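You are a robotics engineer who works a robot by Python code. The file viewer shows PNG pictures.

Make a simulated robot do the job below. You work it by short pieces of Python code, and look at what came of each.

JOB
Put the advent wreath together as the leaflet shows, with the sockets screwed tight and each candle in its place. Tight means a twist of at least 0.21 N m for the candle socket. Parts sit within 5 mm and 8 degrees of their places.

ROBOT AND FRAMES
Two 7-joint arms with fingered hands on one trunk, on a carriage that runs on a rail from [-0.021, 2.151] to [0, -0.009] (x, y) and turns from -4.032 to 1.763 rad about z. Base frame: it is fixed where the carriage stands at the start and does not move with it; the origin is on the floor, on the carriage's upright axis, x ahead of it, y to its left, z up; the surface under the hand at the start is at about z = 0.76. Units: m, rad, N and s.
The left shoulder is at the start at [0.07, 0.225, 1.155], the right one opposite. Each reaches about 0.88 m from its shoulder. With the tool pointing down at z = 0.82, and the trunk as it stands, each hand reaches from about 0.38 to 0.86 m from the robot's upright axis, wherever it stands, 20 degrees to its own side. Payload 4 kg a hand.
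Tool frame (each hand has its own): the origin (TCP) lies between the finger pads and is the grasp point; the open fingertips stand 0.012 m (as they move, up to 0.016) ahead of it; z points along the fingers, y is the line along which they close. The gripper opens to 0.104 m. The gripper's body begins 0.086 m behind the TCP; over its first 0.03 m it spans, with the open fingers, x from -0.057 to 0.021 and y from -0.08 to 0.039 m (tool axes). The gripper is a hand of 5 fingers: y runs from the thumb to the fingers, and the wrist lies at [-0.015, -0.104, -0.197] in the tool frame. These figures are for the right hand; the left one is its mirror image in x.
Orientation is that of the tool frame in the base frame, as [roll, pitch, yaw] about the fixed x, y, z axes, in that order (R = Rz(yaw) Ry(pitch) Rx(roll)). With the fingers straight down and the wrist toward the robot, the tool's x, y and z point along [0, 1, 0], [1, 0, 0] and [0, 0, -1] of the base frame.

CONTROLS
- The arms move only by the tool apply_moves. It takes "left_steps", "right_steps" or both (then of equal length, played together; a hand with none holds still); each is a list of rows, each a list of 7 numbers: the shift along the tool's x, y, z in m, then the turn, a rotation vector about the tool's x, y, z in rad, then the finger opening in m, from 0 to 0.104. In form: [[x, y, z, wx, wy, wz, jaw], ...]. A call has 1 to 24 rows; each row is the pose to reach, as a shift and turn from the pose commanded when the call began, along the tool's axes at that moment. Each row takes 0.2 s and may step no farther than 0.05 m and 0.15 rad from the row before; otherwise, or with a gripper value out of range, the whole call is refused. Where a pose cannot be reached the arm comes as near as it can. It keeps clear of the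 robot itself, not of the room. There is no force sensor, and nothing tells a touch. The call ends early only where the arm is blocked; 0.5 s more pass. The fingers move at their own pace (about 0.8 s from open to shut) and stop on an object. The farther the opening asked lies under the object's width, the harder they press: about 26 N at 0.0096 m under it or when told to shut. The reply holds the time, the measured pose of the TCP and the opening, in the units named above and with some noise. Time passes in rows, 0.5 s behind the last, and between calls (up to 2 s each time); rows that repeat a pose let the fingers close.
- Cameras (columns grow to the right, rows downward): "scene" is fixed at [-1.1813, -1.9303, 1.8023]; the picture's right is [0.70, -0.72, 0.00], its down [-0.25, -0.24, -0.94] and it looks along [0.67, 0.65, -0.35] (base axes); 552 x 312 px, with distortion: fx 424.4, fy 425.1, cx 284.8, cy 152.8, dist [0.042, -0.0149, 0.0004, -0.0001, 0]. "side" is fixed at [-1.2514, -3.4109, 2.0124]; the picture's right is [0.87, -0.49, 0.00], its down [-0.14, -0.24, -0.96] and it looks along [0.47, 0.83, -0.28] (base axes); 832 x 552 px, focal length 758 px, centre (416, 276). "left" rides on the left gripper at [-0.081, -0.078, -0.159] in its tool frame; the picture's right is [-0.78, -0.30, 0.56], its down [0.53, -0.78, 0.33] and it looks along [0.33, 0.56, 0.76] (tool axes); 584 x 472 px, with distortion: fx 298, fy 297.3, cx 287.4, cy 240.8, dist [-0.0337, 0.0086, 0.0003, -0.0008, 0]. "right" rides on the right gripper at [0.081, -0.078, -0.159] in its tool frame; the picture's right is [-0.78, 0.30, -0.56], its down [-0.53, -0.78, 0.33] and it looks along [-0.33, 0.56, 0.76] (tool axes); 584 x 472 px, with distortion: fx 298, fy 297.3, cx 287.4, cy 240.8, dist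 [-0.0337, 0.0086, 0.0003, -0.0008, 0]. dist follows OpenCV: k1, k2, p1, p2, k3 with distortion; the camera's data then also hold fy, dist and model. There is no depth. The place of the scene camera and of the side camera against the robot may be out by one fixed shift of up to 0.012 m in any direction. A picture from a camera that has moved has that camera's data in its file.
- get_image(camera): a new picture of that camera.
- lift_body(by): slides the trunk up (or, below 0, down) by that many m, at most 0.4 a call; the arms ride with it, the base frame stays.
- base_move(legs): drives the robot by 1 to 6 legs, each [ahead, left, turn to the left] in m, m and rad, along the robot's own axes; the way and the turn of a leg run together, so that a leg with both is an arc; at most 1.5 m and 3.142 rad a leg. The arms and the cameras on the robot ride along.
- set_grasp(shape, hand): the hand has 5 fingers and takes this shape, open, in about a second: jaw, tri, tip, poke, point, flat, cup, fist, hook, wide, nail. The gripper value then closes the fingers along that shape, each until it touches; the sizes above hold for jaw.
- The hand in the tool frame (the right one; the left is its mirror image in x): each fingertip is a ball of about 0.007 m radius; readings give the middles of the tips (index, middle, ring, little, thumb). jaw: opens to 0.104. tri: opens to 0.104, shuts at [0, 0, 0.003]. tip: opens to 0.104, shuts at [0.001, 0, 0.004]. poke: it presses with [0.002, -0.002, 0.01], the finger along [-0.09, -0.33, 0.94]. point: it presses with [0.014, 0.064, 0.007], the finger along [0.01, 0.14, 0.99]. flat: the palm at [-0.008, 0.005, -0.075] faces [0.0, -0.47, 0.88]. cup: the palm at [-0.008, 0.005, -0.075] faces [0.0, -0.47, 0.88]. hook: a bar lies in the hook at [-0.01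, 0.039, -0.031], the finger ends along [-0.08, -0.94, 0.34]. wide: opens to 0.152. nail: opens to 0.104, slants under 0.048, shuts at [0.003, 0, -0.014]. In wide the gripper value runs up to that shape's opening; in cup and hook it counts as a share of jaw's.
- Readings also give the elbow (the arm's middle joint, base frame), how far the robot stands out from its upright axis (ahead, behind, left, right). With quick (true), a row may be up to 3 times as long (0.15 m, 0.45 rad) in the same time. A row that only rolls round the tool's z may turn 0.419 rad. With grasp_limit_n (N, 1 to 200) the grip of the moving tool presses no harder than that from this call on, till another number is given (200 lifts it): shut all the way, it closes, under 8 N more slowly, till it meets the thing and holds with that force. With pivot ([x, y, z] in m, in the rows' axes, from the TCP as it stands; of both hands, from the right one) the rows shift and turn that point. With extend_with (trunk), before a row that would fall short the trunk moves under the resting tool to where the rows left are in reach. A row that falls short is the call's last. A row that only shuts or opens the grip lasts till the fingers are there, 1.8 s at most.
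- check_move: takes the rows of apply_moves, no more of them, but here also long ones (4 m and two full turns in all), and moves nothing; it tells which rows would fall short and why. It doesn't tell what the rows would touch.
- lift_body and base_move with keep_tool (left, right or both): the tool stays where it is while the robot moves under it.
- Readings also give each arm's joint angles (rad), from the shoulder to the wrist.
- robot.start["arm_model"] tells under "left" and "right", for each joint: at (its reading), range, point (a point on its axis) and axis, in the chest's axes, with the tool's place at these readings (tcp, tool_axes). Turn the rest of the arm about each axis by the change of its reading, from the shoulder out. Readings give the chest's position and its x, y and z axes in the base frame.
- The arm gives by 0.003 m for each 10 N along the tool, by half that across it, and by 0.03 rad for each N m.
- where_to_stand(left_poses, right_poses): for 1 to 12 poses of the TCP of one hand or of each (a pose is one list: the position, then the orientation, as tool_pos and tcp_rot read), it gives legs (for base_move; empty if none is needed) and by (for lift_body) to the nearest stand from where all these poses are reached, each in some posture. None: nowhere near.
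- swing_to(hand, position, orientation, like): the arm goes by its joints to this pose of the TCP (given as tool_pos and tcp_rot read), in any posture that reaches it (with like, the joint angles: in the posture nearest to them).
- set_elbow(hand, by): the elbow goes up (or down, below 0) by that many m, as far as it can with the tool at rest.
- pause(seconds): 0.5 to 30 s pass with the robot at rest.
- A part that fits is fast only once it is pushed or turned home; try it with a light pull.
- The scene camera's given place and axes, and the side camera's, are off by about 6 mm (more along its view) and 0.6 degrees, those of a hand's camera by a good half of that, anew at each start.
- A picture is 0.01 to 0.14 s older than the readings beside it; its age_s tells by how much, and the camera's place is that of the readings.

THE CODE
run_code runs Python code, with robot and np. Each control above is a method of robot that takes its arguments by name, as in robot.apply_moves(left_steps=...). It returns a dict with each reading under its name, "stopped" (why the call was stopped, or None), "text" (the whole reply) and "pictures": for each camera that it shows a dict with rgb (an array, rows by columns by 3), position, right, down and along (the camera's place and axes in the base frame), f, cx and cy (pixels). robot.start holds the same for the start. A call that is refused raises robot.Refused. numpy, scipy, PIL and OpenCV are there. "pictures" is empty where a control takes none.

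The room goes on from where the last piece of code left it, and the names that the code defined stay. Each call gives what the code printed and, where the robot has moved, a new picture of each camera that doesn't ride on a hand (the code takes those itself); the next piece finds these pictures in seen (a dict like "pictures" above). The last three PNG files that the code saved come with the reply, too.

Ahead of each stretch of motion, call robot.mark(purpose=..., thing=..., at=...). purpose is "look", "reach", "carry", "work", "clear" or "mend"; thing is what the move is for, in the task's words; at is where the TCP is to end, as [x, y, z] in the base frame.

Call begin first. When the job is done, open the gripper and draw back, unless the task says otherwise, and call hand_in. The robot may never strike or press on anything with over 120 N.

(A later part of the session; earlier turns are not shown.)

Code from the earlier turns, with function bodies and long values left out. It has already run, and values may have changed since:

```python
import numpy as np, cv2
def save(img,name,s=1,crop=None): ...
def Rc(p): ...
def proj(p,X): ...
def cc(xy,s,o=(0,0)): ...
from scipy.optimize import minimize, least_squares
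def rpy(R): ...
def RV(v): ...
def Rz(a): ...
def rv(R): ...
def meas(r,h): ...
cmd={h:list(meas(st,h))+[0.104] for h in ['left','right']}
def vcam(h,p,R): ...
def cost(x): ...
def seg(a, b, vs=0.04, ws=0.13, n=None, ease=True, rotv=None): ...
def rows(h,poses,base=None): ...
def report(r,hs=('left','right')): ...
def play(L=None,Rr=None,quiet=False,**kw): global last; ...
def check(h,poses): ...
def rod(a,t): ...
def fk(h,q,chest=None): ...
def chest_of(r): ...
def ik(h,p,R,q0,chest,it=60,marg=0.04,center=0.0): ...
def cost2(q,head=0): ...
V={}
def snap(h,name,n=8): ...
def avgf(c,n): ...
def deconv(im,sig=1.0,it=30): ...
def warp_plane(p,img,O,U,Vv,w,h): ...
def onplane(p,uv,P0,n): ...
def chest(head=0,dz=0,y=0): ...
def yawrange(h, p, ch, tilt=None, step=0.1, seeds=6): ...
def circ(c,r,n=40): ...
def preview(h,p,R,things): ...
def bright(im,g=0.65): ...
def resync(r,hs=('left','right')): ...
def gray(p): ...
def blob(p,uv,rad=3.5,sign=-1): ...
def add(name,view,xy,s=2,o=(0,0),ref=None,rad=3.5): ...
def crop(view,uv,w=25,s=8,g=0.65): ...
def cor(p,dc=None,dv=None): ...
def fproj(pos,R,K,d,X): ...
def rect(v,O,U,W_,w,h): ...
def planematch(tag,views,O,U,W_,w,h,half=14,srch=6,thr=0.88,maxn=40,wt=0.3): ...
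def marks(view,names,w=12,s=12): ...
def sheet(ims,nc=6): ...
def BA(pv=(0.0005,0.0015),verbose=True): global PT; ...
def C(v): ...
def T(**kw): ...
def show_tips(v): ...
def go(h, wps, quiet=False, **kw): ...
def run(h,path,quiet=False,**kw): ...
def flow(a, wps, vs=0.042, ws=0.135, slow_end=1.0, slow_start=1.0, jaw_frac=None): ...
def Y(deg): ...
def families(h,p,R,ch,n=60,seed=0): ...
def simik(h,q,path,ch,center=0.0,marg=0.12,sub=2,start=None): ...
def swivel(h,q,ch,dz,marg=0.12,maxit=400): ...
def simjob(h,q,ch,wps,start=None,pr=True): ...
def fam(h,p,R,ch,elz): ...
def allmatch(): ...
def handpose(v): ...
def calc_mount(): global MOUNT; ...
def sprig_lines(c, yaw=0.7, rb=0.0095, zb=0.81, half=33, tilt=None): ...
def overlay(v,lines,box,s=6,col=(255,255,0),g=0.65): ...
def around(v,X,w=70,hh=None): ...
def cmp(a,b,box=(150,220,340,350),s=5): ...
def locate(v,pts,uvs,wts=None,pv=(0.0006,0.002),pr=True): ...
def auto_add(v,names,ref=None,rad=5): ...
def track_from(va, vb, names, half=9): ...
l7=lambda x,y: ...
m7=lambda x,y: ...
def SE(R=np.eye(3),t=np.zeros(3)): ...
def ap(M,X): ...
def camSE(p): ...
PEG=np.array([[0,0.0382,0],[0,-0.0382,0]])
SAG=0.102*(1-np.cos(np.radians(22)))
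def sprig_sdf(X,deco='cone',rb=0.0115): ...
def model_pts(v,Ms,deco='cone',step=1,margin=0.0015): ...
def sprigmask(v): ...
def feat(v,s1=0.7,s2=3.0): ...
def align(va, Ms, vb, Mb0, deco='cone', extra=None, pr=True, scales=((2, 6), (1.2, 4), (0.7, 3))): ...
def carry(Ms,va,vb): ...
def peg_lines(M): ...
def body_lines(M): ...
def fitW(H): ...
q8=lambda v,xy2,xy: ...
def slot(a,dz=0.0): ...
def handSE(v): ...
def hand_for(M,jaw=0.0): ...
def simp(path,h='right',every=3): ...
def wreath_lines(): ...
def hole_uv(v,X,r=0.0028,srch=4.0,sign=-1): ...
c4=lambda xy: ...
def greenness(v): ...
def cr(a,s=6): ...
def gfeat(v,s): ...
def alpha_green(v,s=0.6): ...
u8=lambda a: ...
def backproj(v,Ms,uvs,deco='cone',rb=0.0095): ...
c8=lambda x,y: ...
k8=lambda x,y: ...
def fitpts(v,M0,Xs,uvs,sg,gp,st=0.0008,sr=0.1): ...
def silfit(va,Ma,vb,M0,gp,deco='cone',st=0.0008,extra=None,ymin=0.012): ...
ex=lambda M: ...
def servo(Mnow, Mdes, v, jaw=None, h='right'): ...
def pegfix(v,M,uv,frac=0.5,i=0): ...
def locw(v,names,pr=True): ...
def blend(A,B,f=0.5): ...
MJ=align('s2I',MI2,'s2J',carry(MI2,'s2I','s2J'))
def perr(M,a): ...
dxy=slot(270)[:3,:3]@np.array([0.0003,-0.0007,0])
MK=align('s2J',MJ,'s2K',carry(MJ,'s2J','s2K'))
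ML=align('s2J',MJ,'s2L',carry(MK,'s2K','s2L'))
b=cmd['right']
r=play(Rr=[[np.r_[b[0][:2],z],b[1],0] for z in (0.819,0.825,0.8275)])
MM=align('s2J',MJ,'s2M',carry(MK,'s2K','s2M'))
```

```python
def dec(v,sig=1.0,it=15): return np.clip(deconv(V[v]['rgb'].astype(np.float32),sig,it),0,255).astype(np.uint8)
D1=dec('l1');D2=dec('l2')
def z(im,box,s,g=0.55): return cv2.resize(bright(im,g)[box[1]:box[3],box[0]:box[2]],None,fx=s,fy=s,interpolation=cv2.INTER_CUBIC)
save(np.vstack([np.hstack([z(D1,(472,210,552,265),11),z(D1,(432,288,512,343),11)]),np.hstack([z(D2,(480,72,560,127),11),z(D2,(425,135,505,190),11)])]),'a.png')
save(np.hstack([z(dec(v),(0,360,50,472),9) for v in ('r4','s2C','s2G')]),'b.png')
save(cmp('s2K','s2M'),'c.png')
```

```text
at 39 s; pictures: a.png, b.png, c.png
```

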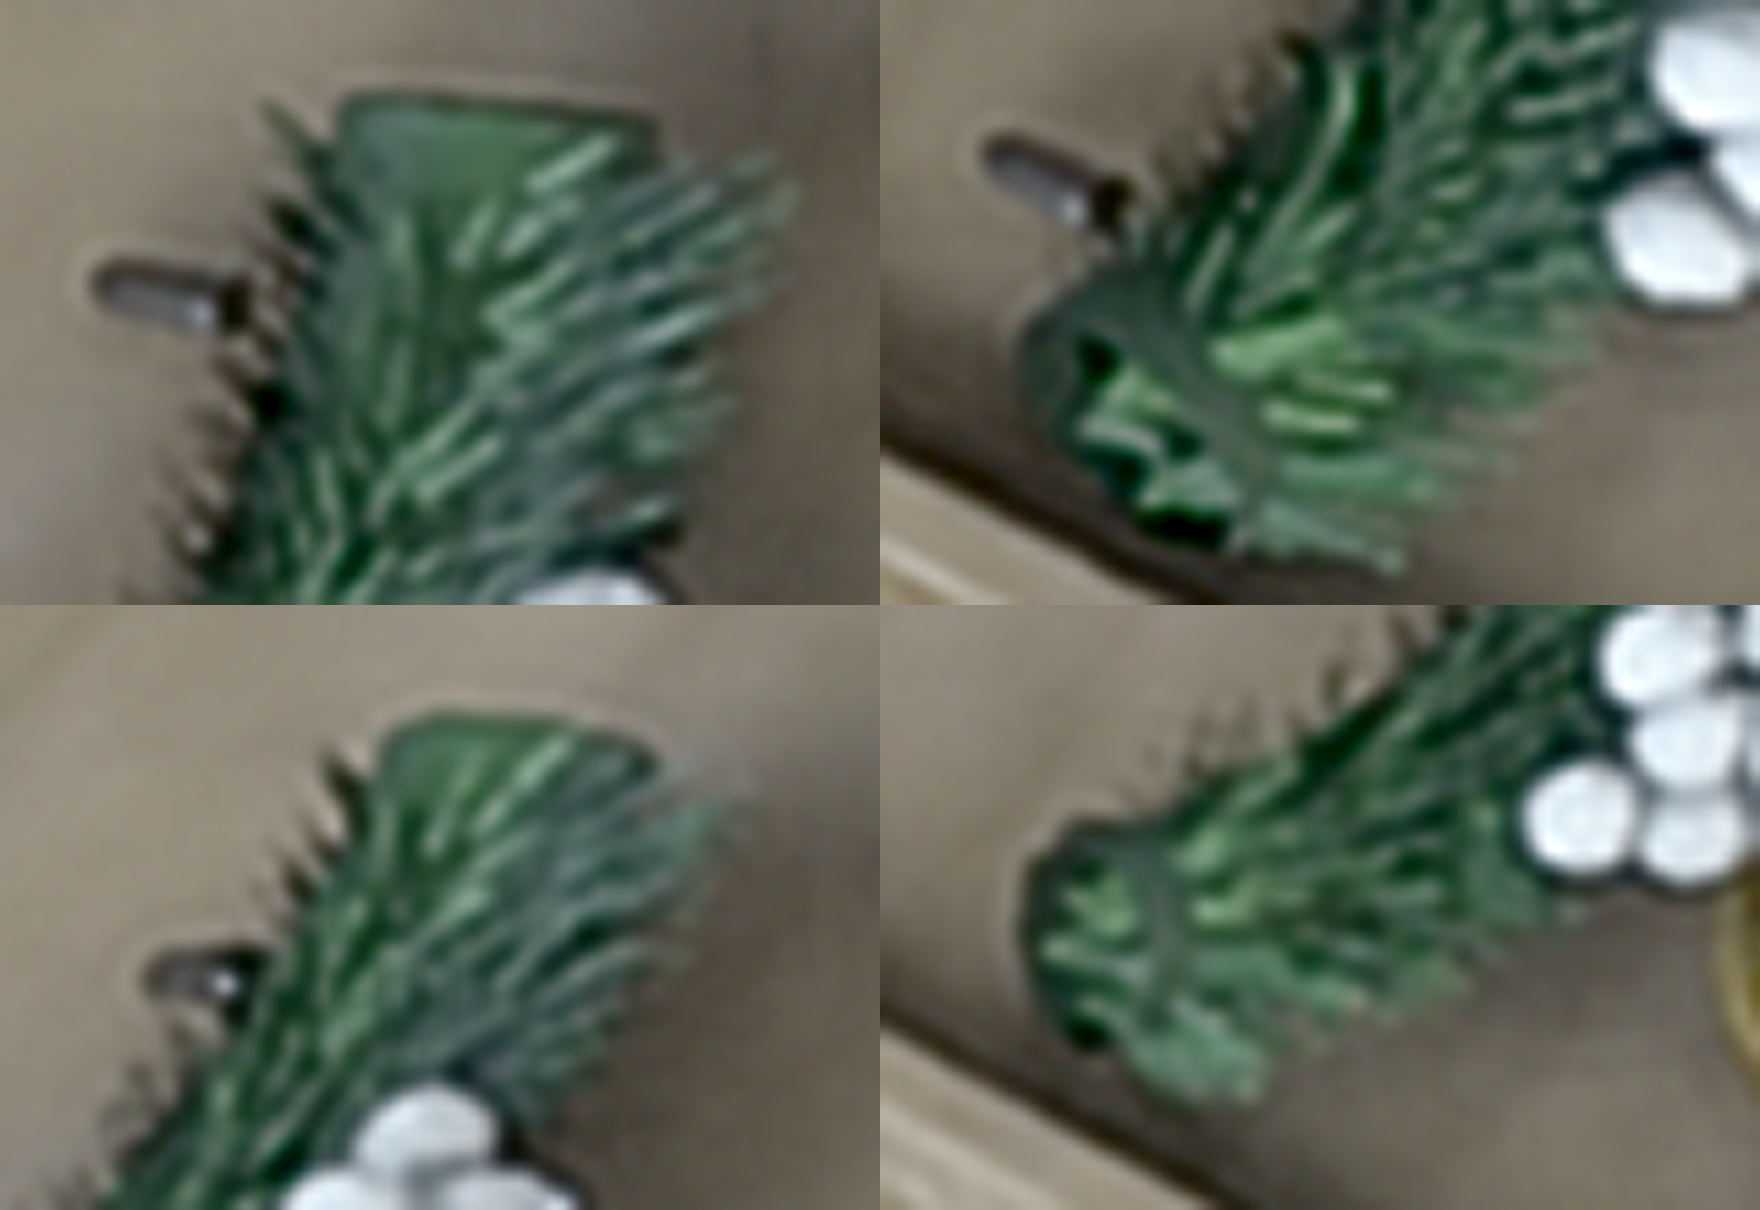

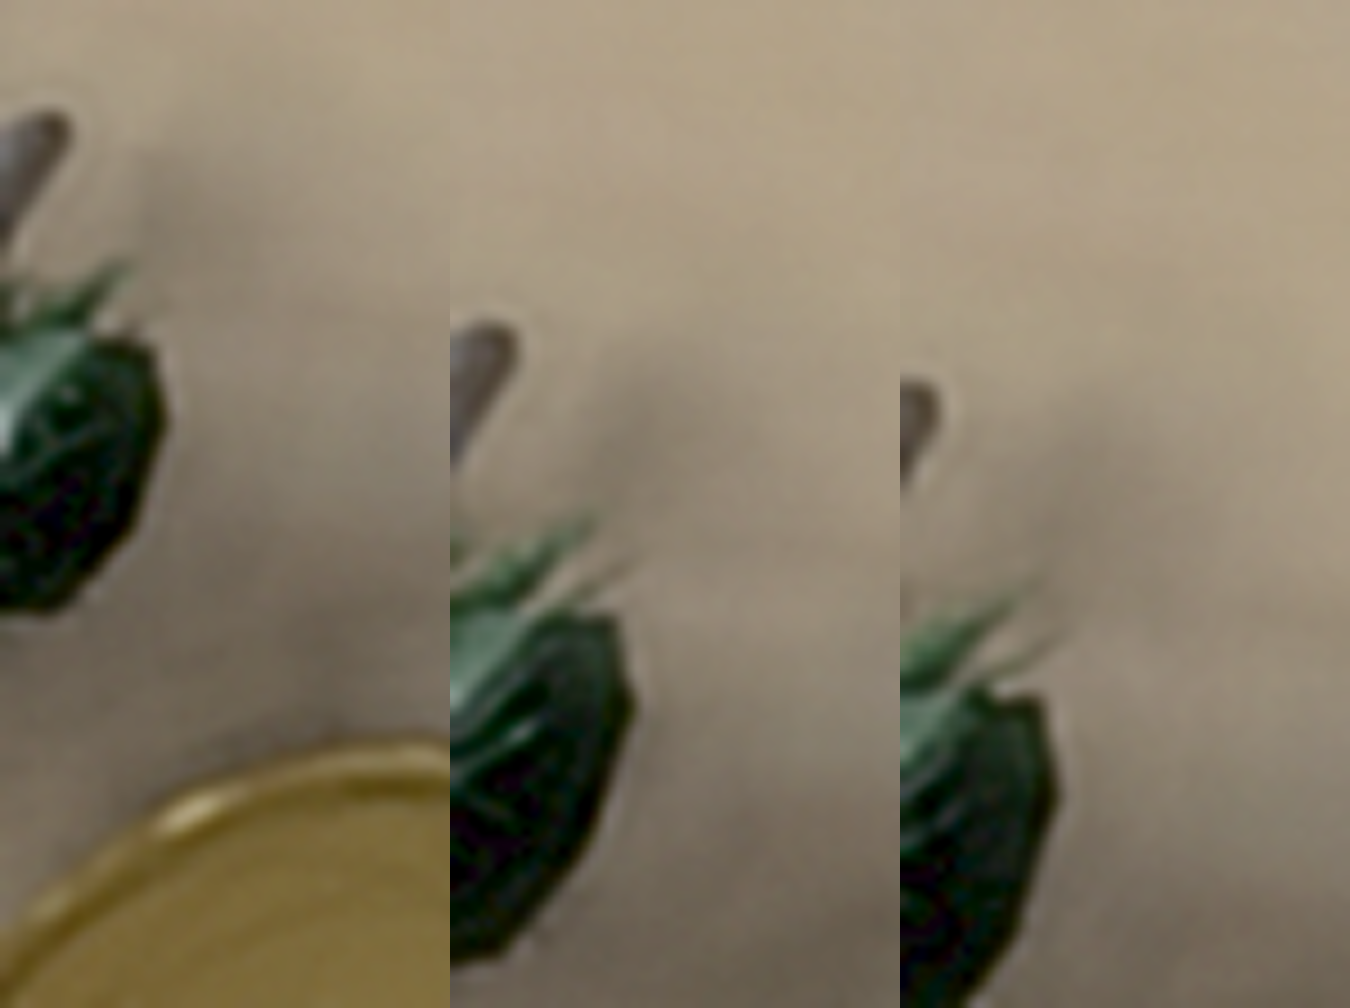

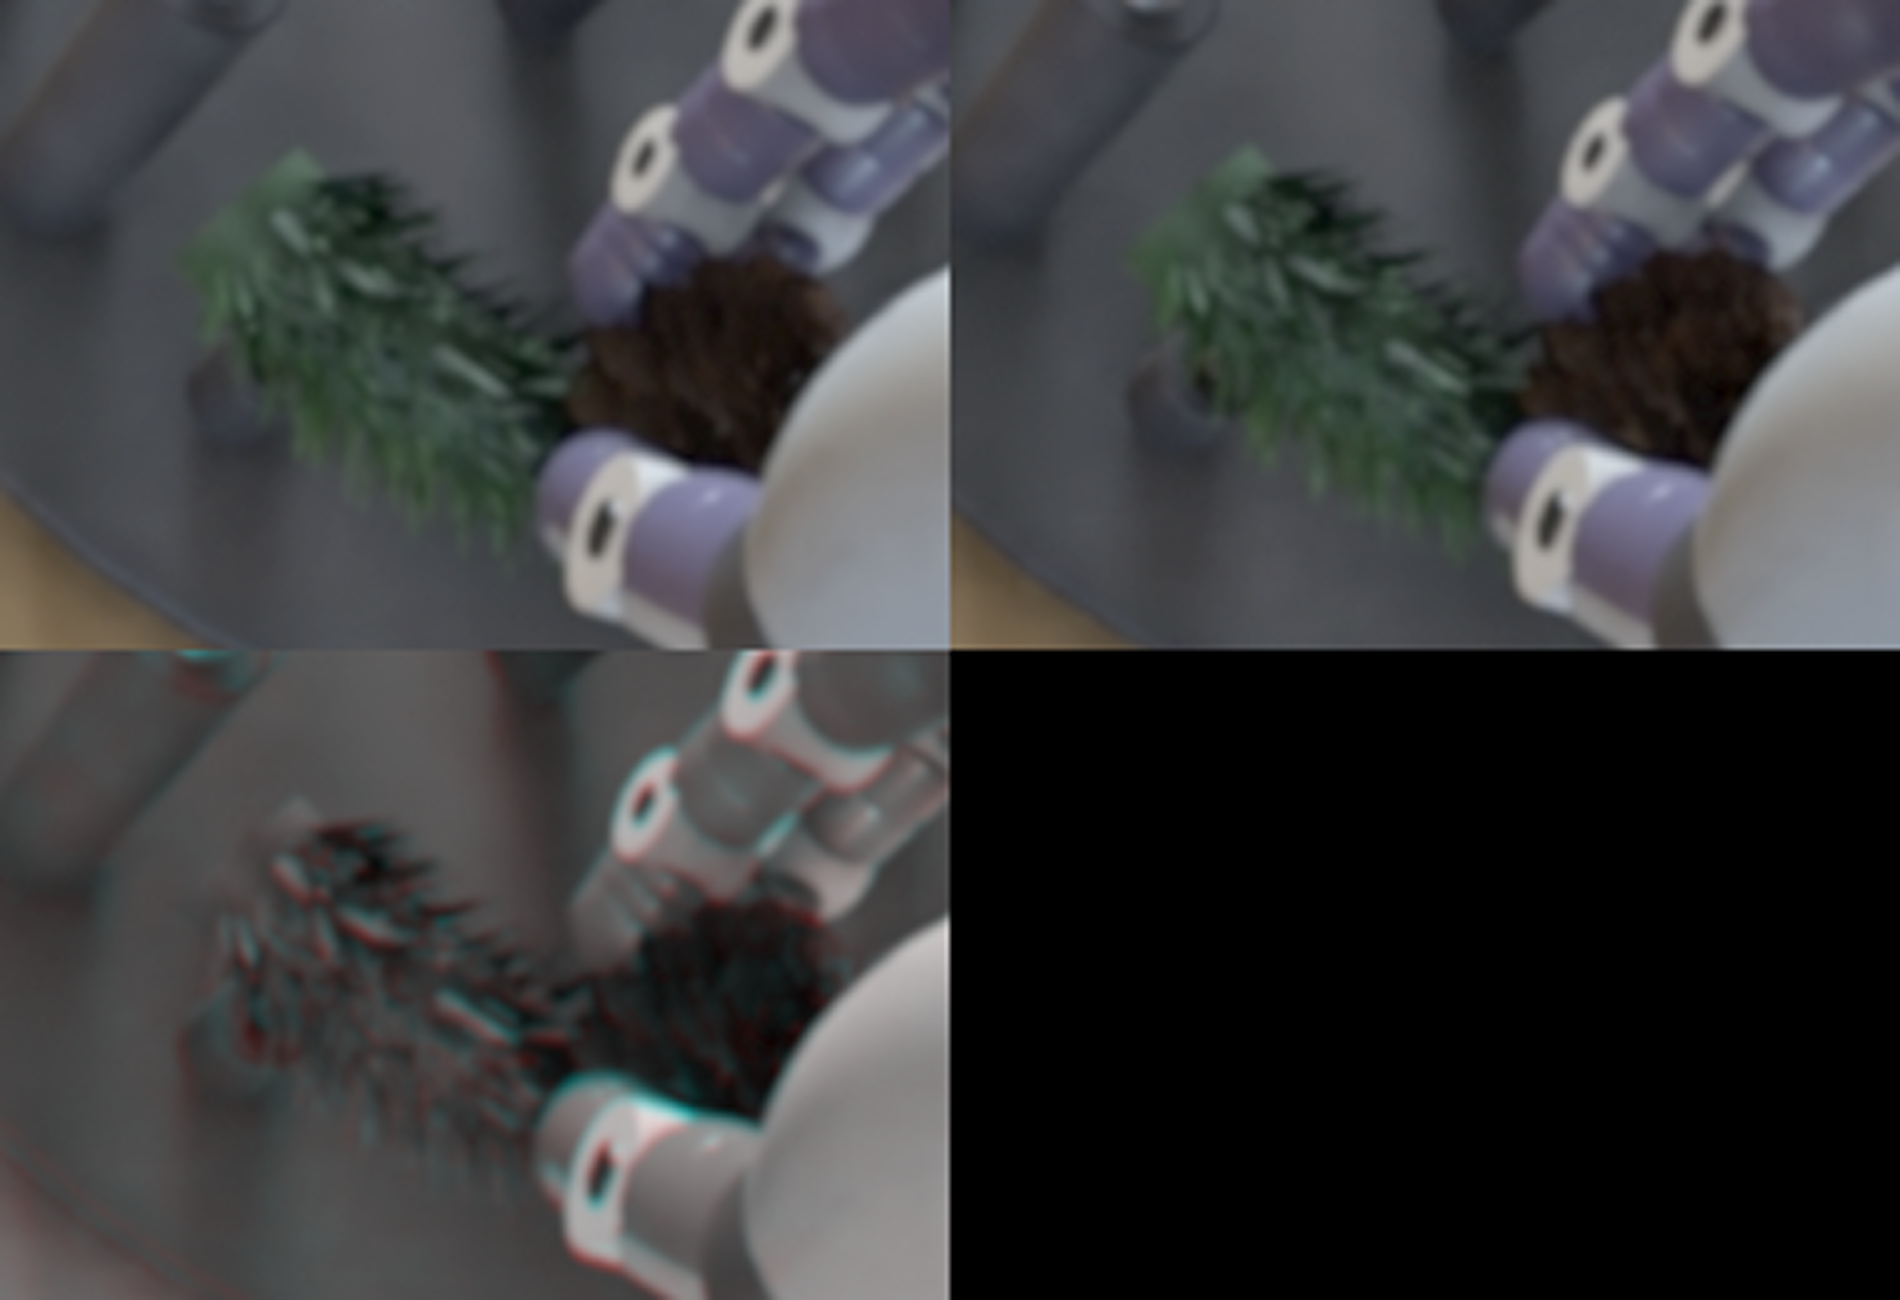

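```python
robot.mark(purpose='mend',thing='cone sprig',at=[0.479,-0.518,0.838])
b=cmd['right']
r=play(Rr=[[np.r_[b[0][:2],z],b[1],0] for z in (0.831,0.836,0.839)])
snap('right','s2N',10);locw('s2N',['F1','F2','L2'])
MN=align('s2J',MJ,'s2N',carry(MM,'s2M','s2N'));print(r['right_fingertips']);perr(MN,270)
save(np.hstack([overlay('s2N',L,(170,240,240,320),12,g=0.45) for L in ([],wreath_lines()+peg_lines(MN))]),'a.png')
```

```text
right pos [ 0.4807 -0.5178  0.8398] err mm [1.  0.3 0.8] rot err [-0.004 -0.001  0.001] gap 0.0186 q [-0.312, 0.862, 0.798, 1.127, 1.602, -1.613, -1.613]
s2N dv [-0.36  0.41  0.43 -1.94 -0.96 -0.41] res [[0.1, 0.03], [-0.03, -0.02], [-0.09, 0.0]]
align s2J s2N n 5493 ncc 0.72 d mm [-0.38  0.33 -0.  ] deg [-0.87  1.01  1.45] peg sd mm [0.25 0.2  0.35 0.24 0.46 0.62]
[[0.0089, 0.0119, 0.0039], [-0.0091, 0.0179, 0.0026], [-0.0253, -0.0035, -0.0664], [-0.0376, -0.0063, -0.0708], [0.0013, -0.0146, 0.0014]]
[[-2.8, 0.3, 8.7], [-0.3, 0.3, 9.1]] [-0.4  1.9  1.9]
at 40 s; pictures: scene, side, a.png
```

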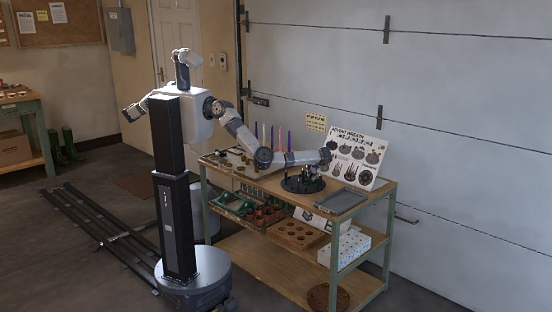

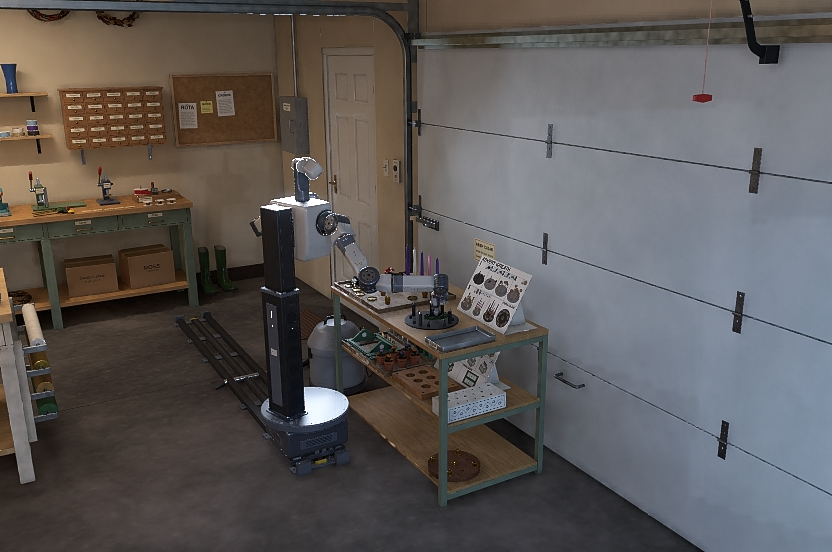

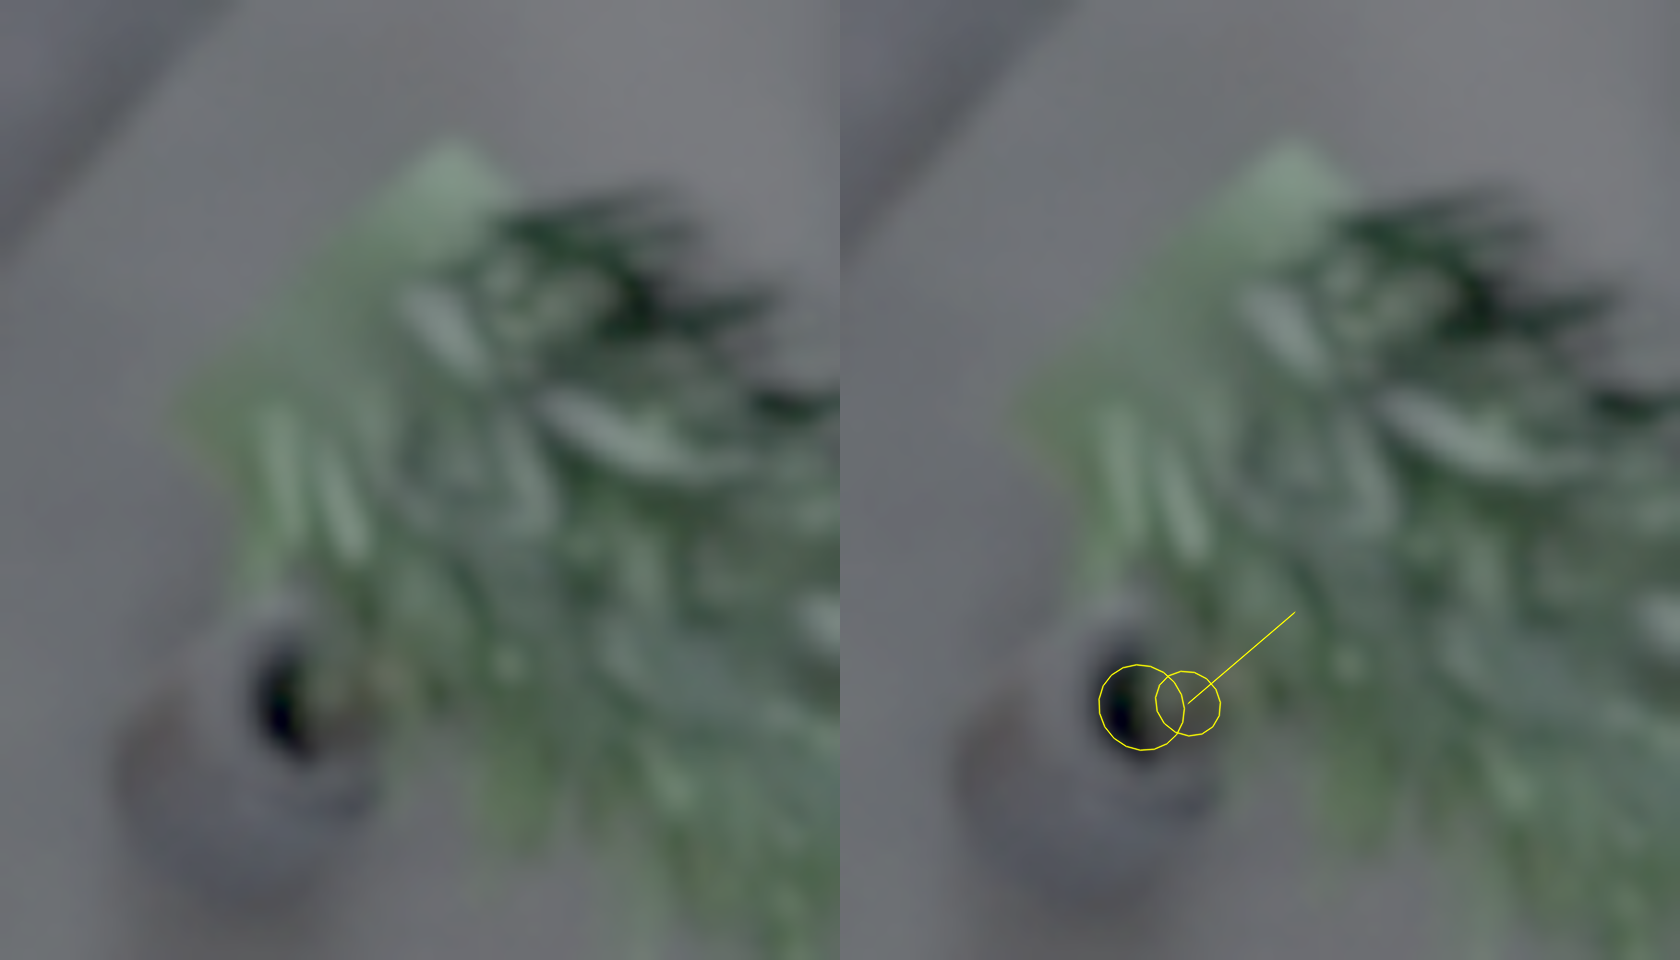

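```python
robot.mark(purpose='work',thing='cone sprig',at=[0.479,-0.518,0.825])
def seat(a,d,off=(0,0),yaw=0): return slot(a,d)@SE(Rz(np.radians(yaw)),np.array([off[0],off[1],0]))
path=[servo(MN,seat(270,d,(-0.0003,0.0006),0.4),'s2N') for d in (0.007,0.004,0.002,0,-0.002,-0.004,-0.007,-0.011,-0.015)]
r=play(Rr=path)
snap('right','s2O',10);locw('s2O',['F1','F2','L2'])
MO=align('s2J',MJ,'s2O',carry(MK,'s2K','s2O'));print(r['right_fingertips']);perr(MO,270)
```

```text
right pos [ 0.4793 -0.5194  0.825 ] err mm [-0.1 -1.1 10.1] rot err [ 0.001 -0.007  0.004] gap 0.0186 q [-0.274, 0.85, 0.778, 1.045, 1.611, -1.606, -1.658]
s2O dv [ 0.37 -0.45  0.75 -2.91  1.52  1.81] res [[0.01, 0.05], [-0.01, -0.11], [0.01, 0.08]]
align s2J s2O n 5435 ncc 0.79 d mm [-0.18  0.4   1.08] deg [-0.95  1.36  1.18] peg sd mm [0.21 0.18 0.29 0.2  0.4  0.52]
[[0.0089, 0.0119, 0.0039], [-0.0091, 0.0179, 0.0026], [-0.0253, -0.0035, -0.0664], [-0.0376, -0.0063, -0.0708], [0.0013, -0.0146, 0.0014]]
[[-0.5, 0.8, -6.9], [-0.1, 0.8, -6.5]] [-0.3 -1.   0.3]
at 43 s; pictures: scene, side
```

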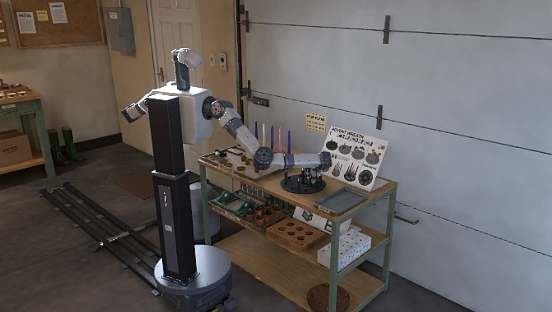

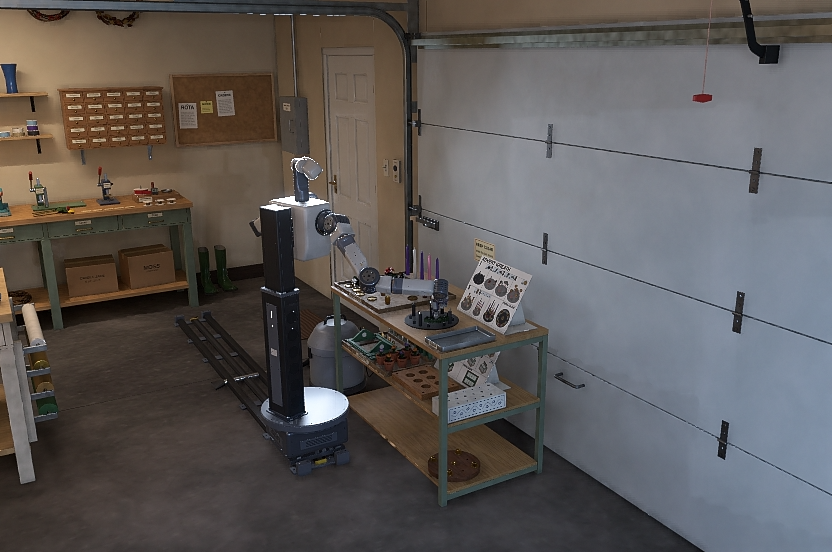

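```python
b=cmd['right']
r=play(Rr=[[np.r_[b[0][:2],z],b[1],0] for z in (0.819,0.823,0.824,0.824,0.8255,0.827,0.829)],grasp_limit_n=1)
snap('right','s2P',10);locw('s2P',['F1','F2','L2'])
MP=align('s2O',MO,'s2P',blend(MO,carry(MO,'s2O','s2P')));print(r['right_fingertips']);perr(MP,270)
save(cmp('s2O','s2P'),'c.png')
```

```text
right pos [ 0.4797 -0.517   0.8286] err mm [ 0.3  1.3 -0.4] rot err [0.001 0.003 0.001] gap 0.0208 q [-0.29, 0.848, 0.792, 1.079, 1.611, -1.611, -1.628]
s2P dv [-0.13 -1.02  1.67 -2.24  0.33  1.13] res [[0.12, 0.19], [-0.04, -0.19], [-0.1, 0.01]]
align s2O s2P n 5424 ncc 0.75 d mm [-0.51 -0.55  0.35] deg [0.84 0.3  0.95] peg sd mm [0.25 0.22 0.35 0.24 0.48 0.59]
[[0.0073, 0.0144, 0.0038], [-0.0097, 0.0198, 0.0028], [-0.0251, -0.0066, -0.0584], [-0.0356, -0.0076, -0.0641], [0.0005, -0.0185, 0.0037]]
[[-1.4, 1.2, -3.5], [0.2, 1.2, -4.5]] [ 0.8 -0.6  1.2]
at 45 s; pictures: scene, side, c.png
```

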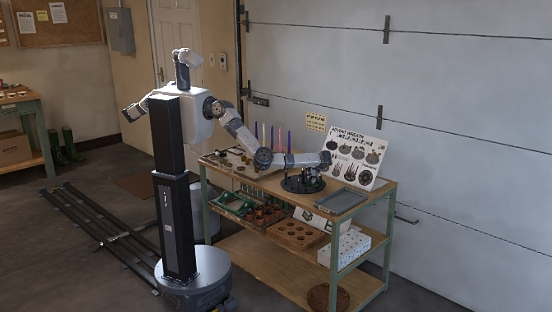

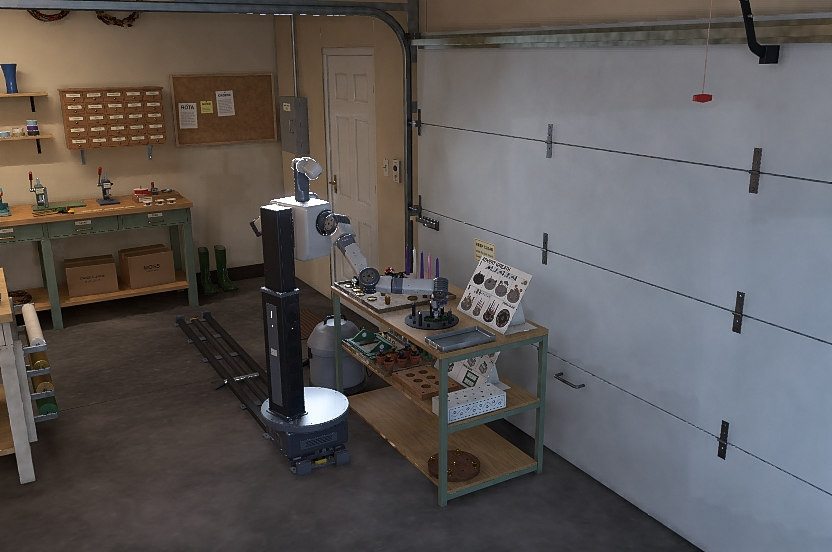

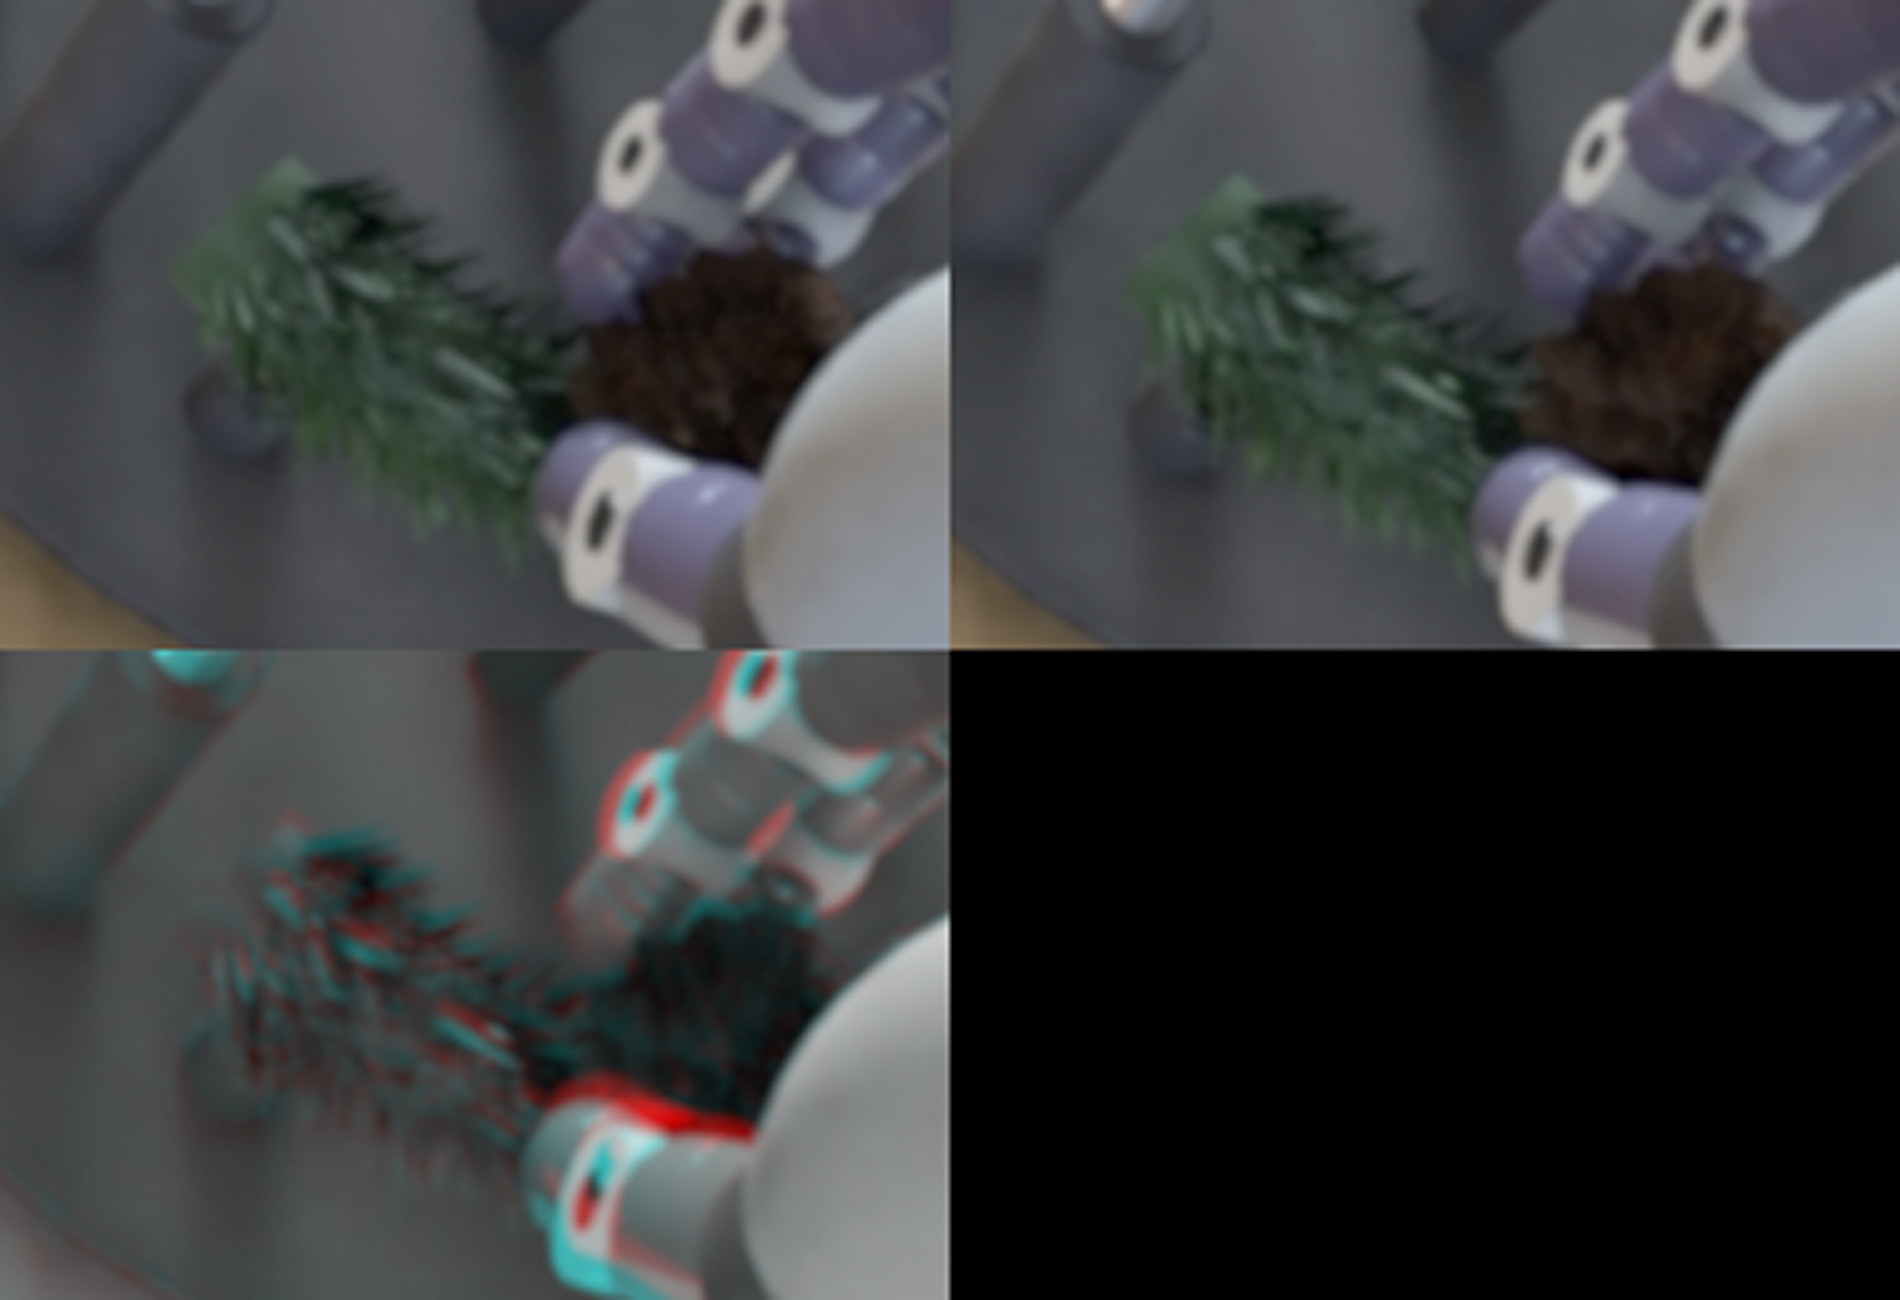

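```python
a1=lambda x,y:cc((x,y),11,(472,210));a2=lambda x,y:cc((x-880,y),11,(432,288));b1=lambda x,y:cc((x,y-605),11,(480,72));b2=lambda x,y:cc((x-880,y-605),11,(425,135));n9=lambda x,y:cc((x,y),9,(0,360))
ptsobs=[('l1',a1(97,283),1,0),('l1',a1(237,302),1,1),('l1',a2(987,149),0,0),('l1',a2(1112,200),0,1),('l2',b1(149,977),1,0),('r4',n9(56,118),1,0),('s2C',n9(48,327),1,0)]
outl=[('l1',1,[a1(*q) for q in [(337,112),(400,94),(520,100),(655,124)]]),('l2',1,[b1(*q) for q in [(382,745),(440,712),(570,720),(660,765)]]),
('r4',1,[n9(*q) for q in [(100,340),(153,347),(166,420),(133,530),(55,610)]]),('s2C',1,[n9(q[0]-450,q[1]) for q in [(560,614),(613,620),(635,705),(588,850),(500,955)]]),
('l1',0,[a2(*q) for q in [(1020,345),(1030,400),(1080,460),(1130,515),(1225,548),(1275,480),(1250,390),(1180,290),(1120,262),(1060,290)]]),
('l2',0,[b2(*q) for q in [(1022,900),(1030,980),(1085,1048),(1160,1000),(1180,900),(1150,830),(1090,818),(1045,845)]])]
def endc(i,zb,half,rr,rz,dx,n=200):
    k=np.linspace(0,2*np.pi,n);t=half*(1 if i==0 else -1);r_=0.102+rr*np.cos(k);return np.c_[0.102-SAG+dx-r_*np.cos(t),r_*np.sin(t),zb+rz*np.sin(k)]
def fB(x,show=False):
    M=SE(RV(x[3:6]),x[:3]);zb,L,half,rr,rz,dx=x[6:];e=[]
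    for v,uv,i,top in ptsobs: e+=list(proj(C(v),ap(M,PEG[i]+[0,0,L*top]))[0]-uv)
    for v,i,us in outl:
        P_=proj(C(v),ap(M,endc(i,zb,half,rr,rz,dx,400)));c_=P_.mean(0)
        for u in us:
            d=np.linalg.norm(P_-u,axis=1);j=d.argmin();t=P_[(j+1)%399]-P_[j-1];nn=np.array([t[1],-t[0]])/np.linalg.norm(t);e.append((P_[j]-u)@nn*np.sign((P_[j]-c_)@nn))
    e.append(dx/0.002);return np.array(e)
o=least_squares(fB,np.r_[0.47,0.265,0.778,0,-1.0,0,0.028,0.011,0.567,0.0095,0.0095,0],x_scale=[1e-3]*3+[1e-2]*3+[1e-3,1e-3,1e-2,1e-3,1e-3,1e-3],loss='soft_l1',f_scale=0.7,diff_step=1e-4)
xb=o.x;MB=SE(RV(xb[3:6]),xb[:3]);print(xb,np.degrees(xb[3:6]),np.degrees(xb[8]));print(np.round(o.fun,1));print(np.sqrt(np.diag(np.linalg.pinv(o.jac.T@o.jac)))*1000)
print(MB,ap(MB,PEG))
Lb=[ap(MB,endc(i,xb[6],*xb[8:],30)) for i in (0,1)]+[ap(MB,[pg,pg+[0,0,xb[7]]]) for pg in PEG]+[ap(MB,np.c_[0.102-SAG-0.102*np.cos(np.linspace(-.567,.567,20)),0.102*np.sin(np.linspace(-.567,.567,20)),np.full(20,xb[6])])]
save(np.hstack([overlay('l1',Lb,(430,205,560,345),6),overlay('l2',Lb,(425,60,555,200),6)]),'a.png')
```

```text
[ 0.4735  0.265   0.7791 -0.0077 -1.1814 -0.061   0.0314  0.0126  0.5561  0.0119  0.0111  0.0044] [ -0.4426 -67.6884  -3.4963] 31.86185653690488
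[-0.2 -0.4 -0.2  0.6 -0.  -0.1 -0.1  0.6 -0.3 -0.8 -0.  -0.1 -0.1  0.4 -0.5 -0.4 -0.7 -0.5 -0.6 -0.1 -0.9 -0.1  1.2 -0.2  0.6  0.5  1.4  0.9 -0.4 -0.1  0.3
  1.  -0.2 -0.9 -0.2 -0.8 -0.1 -0.3 -1.8 -3.9 -3.5  0.  -0.  -0.7 -0.9  0.9 -0.2 -0.3  1.8  1.   2.2]
[ 0.3825  0.3405  1.6329 18.0186 64.2034 12.2425  1.1189  0.9669  3.9315  0.7777  0.5161  2.6481]
[[ 0.3782  0.0518 -0.9243  0.4735]
 [-0.0437  0.9983  0.0381  0.265 ]
 [ 0.9247  0.026   0.3798  0.7791]
 [ 0.      0.      0.      1.    ]] [[0.4755 0.3031 0.7801]
 [0.4715 0.2268 0.7781]]
at 45 s; pictures: a.png
```

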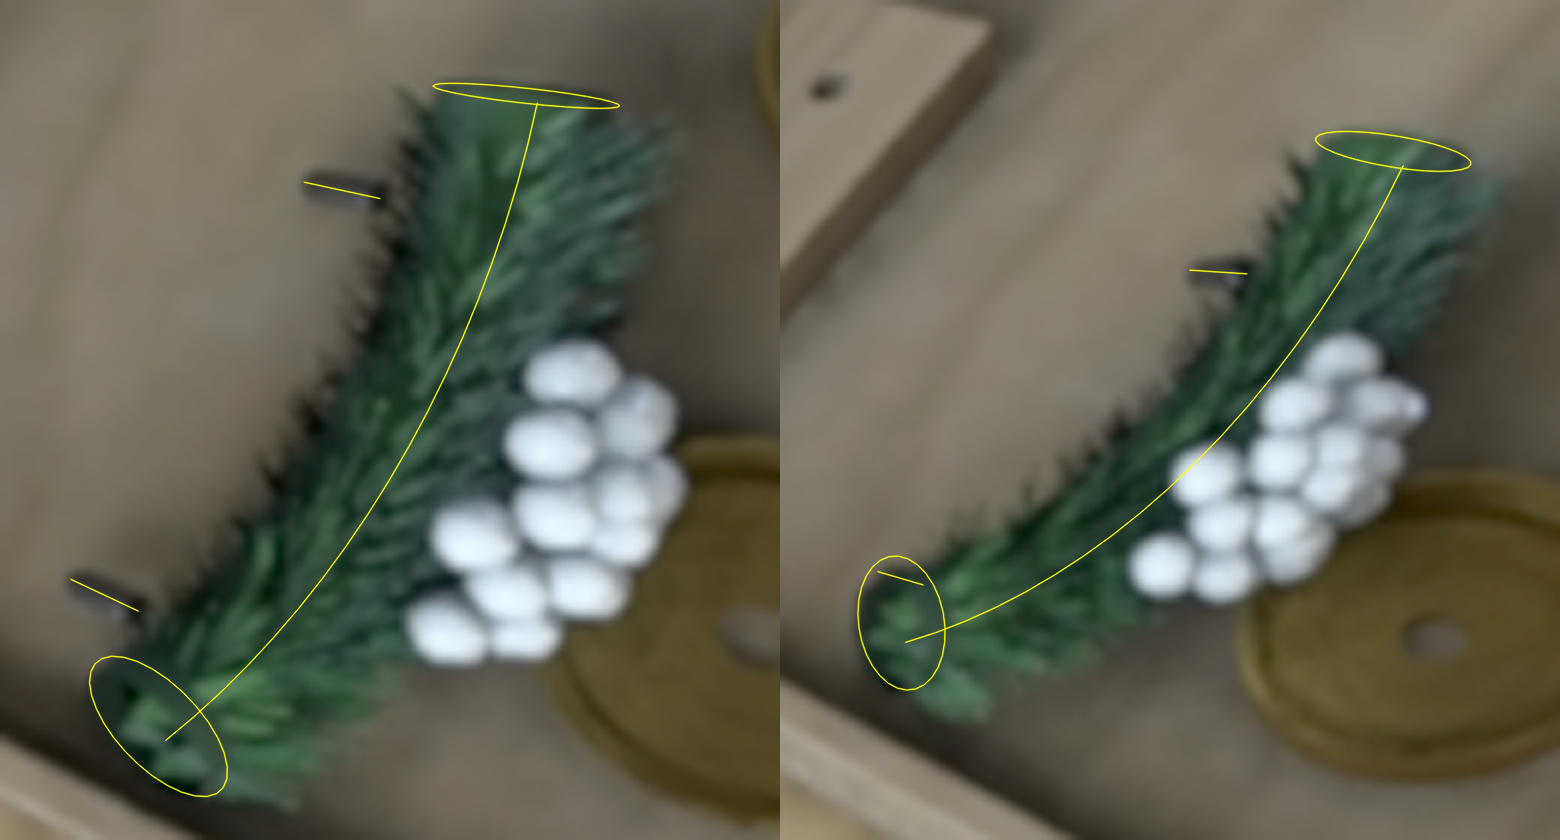

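```python
b=cmd['right']
r=play(Rr=[[np.r_[b[0][:2],z],b[1],0] for z in (0.826,0.822,0.818,0.818,0.823)],grasp_limit_n=15)
robot.mark(purpose='clear',thing='cone sprig',at=[0.49,-0.50,0.93])
b=cmd['right'];p0=b[0].copy();Rb=b[1]
r=play(Rr=[[np.r_[p0[:2],z],Rb,j] for z,j in ((0.824,0.042),(0.83,0.045),(0.85,0.045),(0.875,0.045),(0.895,0.045))])
snap('right','s2Q',10);locw('s2Q',['F1','F2','L2'])
save(overlay('s2Q',wreath_lines()+peg_lines(MO)+body_lines(MO),(60,160,360,400),5),'a.png')
```

```text
right pos [ 0.4793 -0.5184  0.824 ] err mm [-0.1 -0.1  1. ] rot err [-0.005  0.002  0.004] gap 0.0185 q [-0.284, 0.846, 0.785, 1.066, 1.604, -1.607, -1.644]
right pos [ 0.4776 -0.518   0.8952] err mm [-1.8  0.3  0.2] rot err [-0.001  0.     0.   ] gap 0.046 q [-0.375, 0.894, 0.906, 1.225, 1.667, -1.674, -1.48]
s2Q dv [-0.04 -0.15  0.64 -1.43  0.47  0.82] res [[0.12, 0.06], [-0.05, -0.08], [-0.08, 0.03]]
at 47 s; pictures: scene, side, a.png
```

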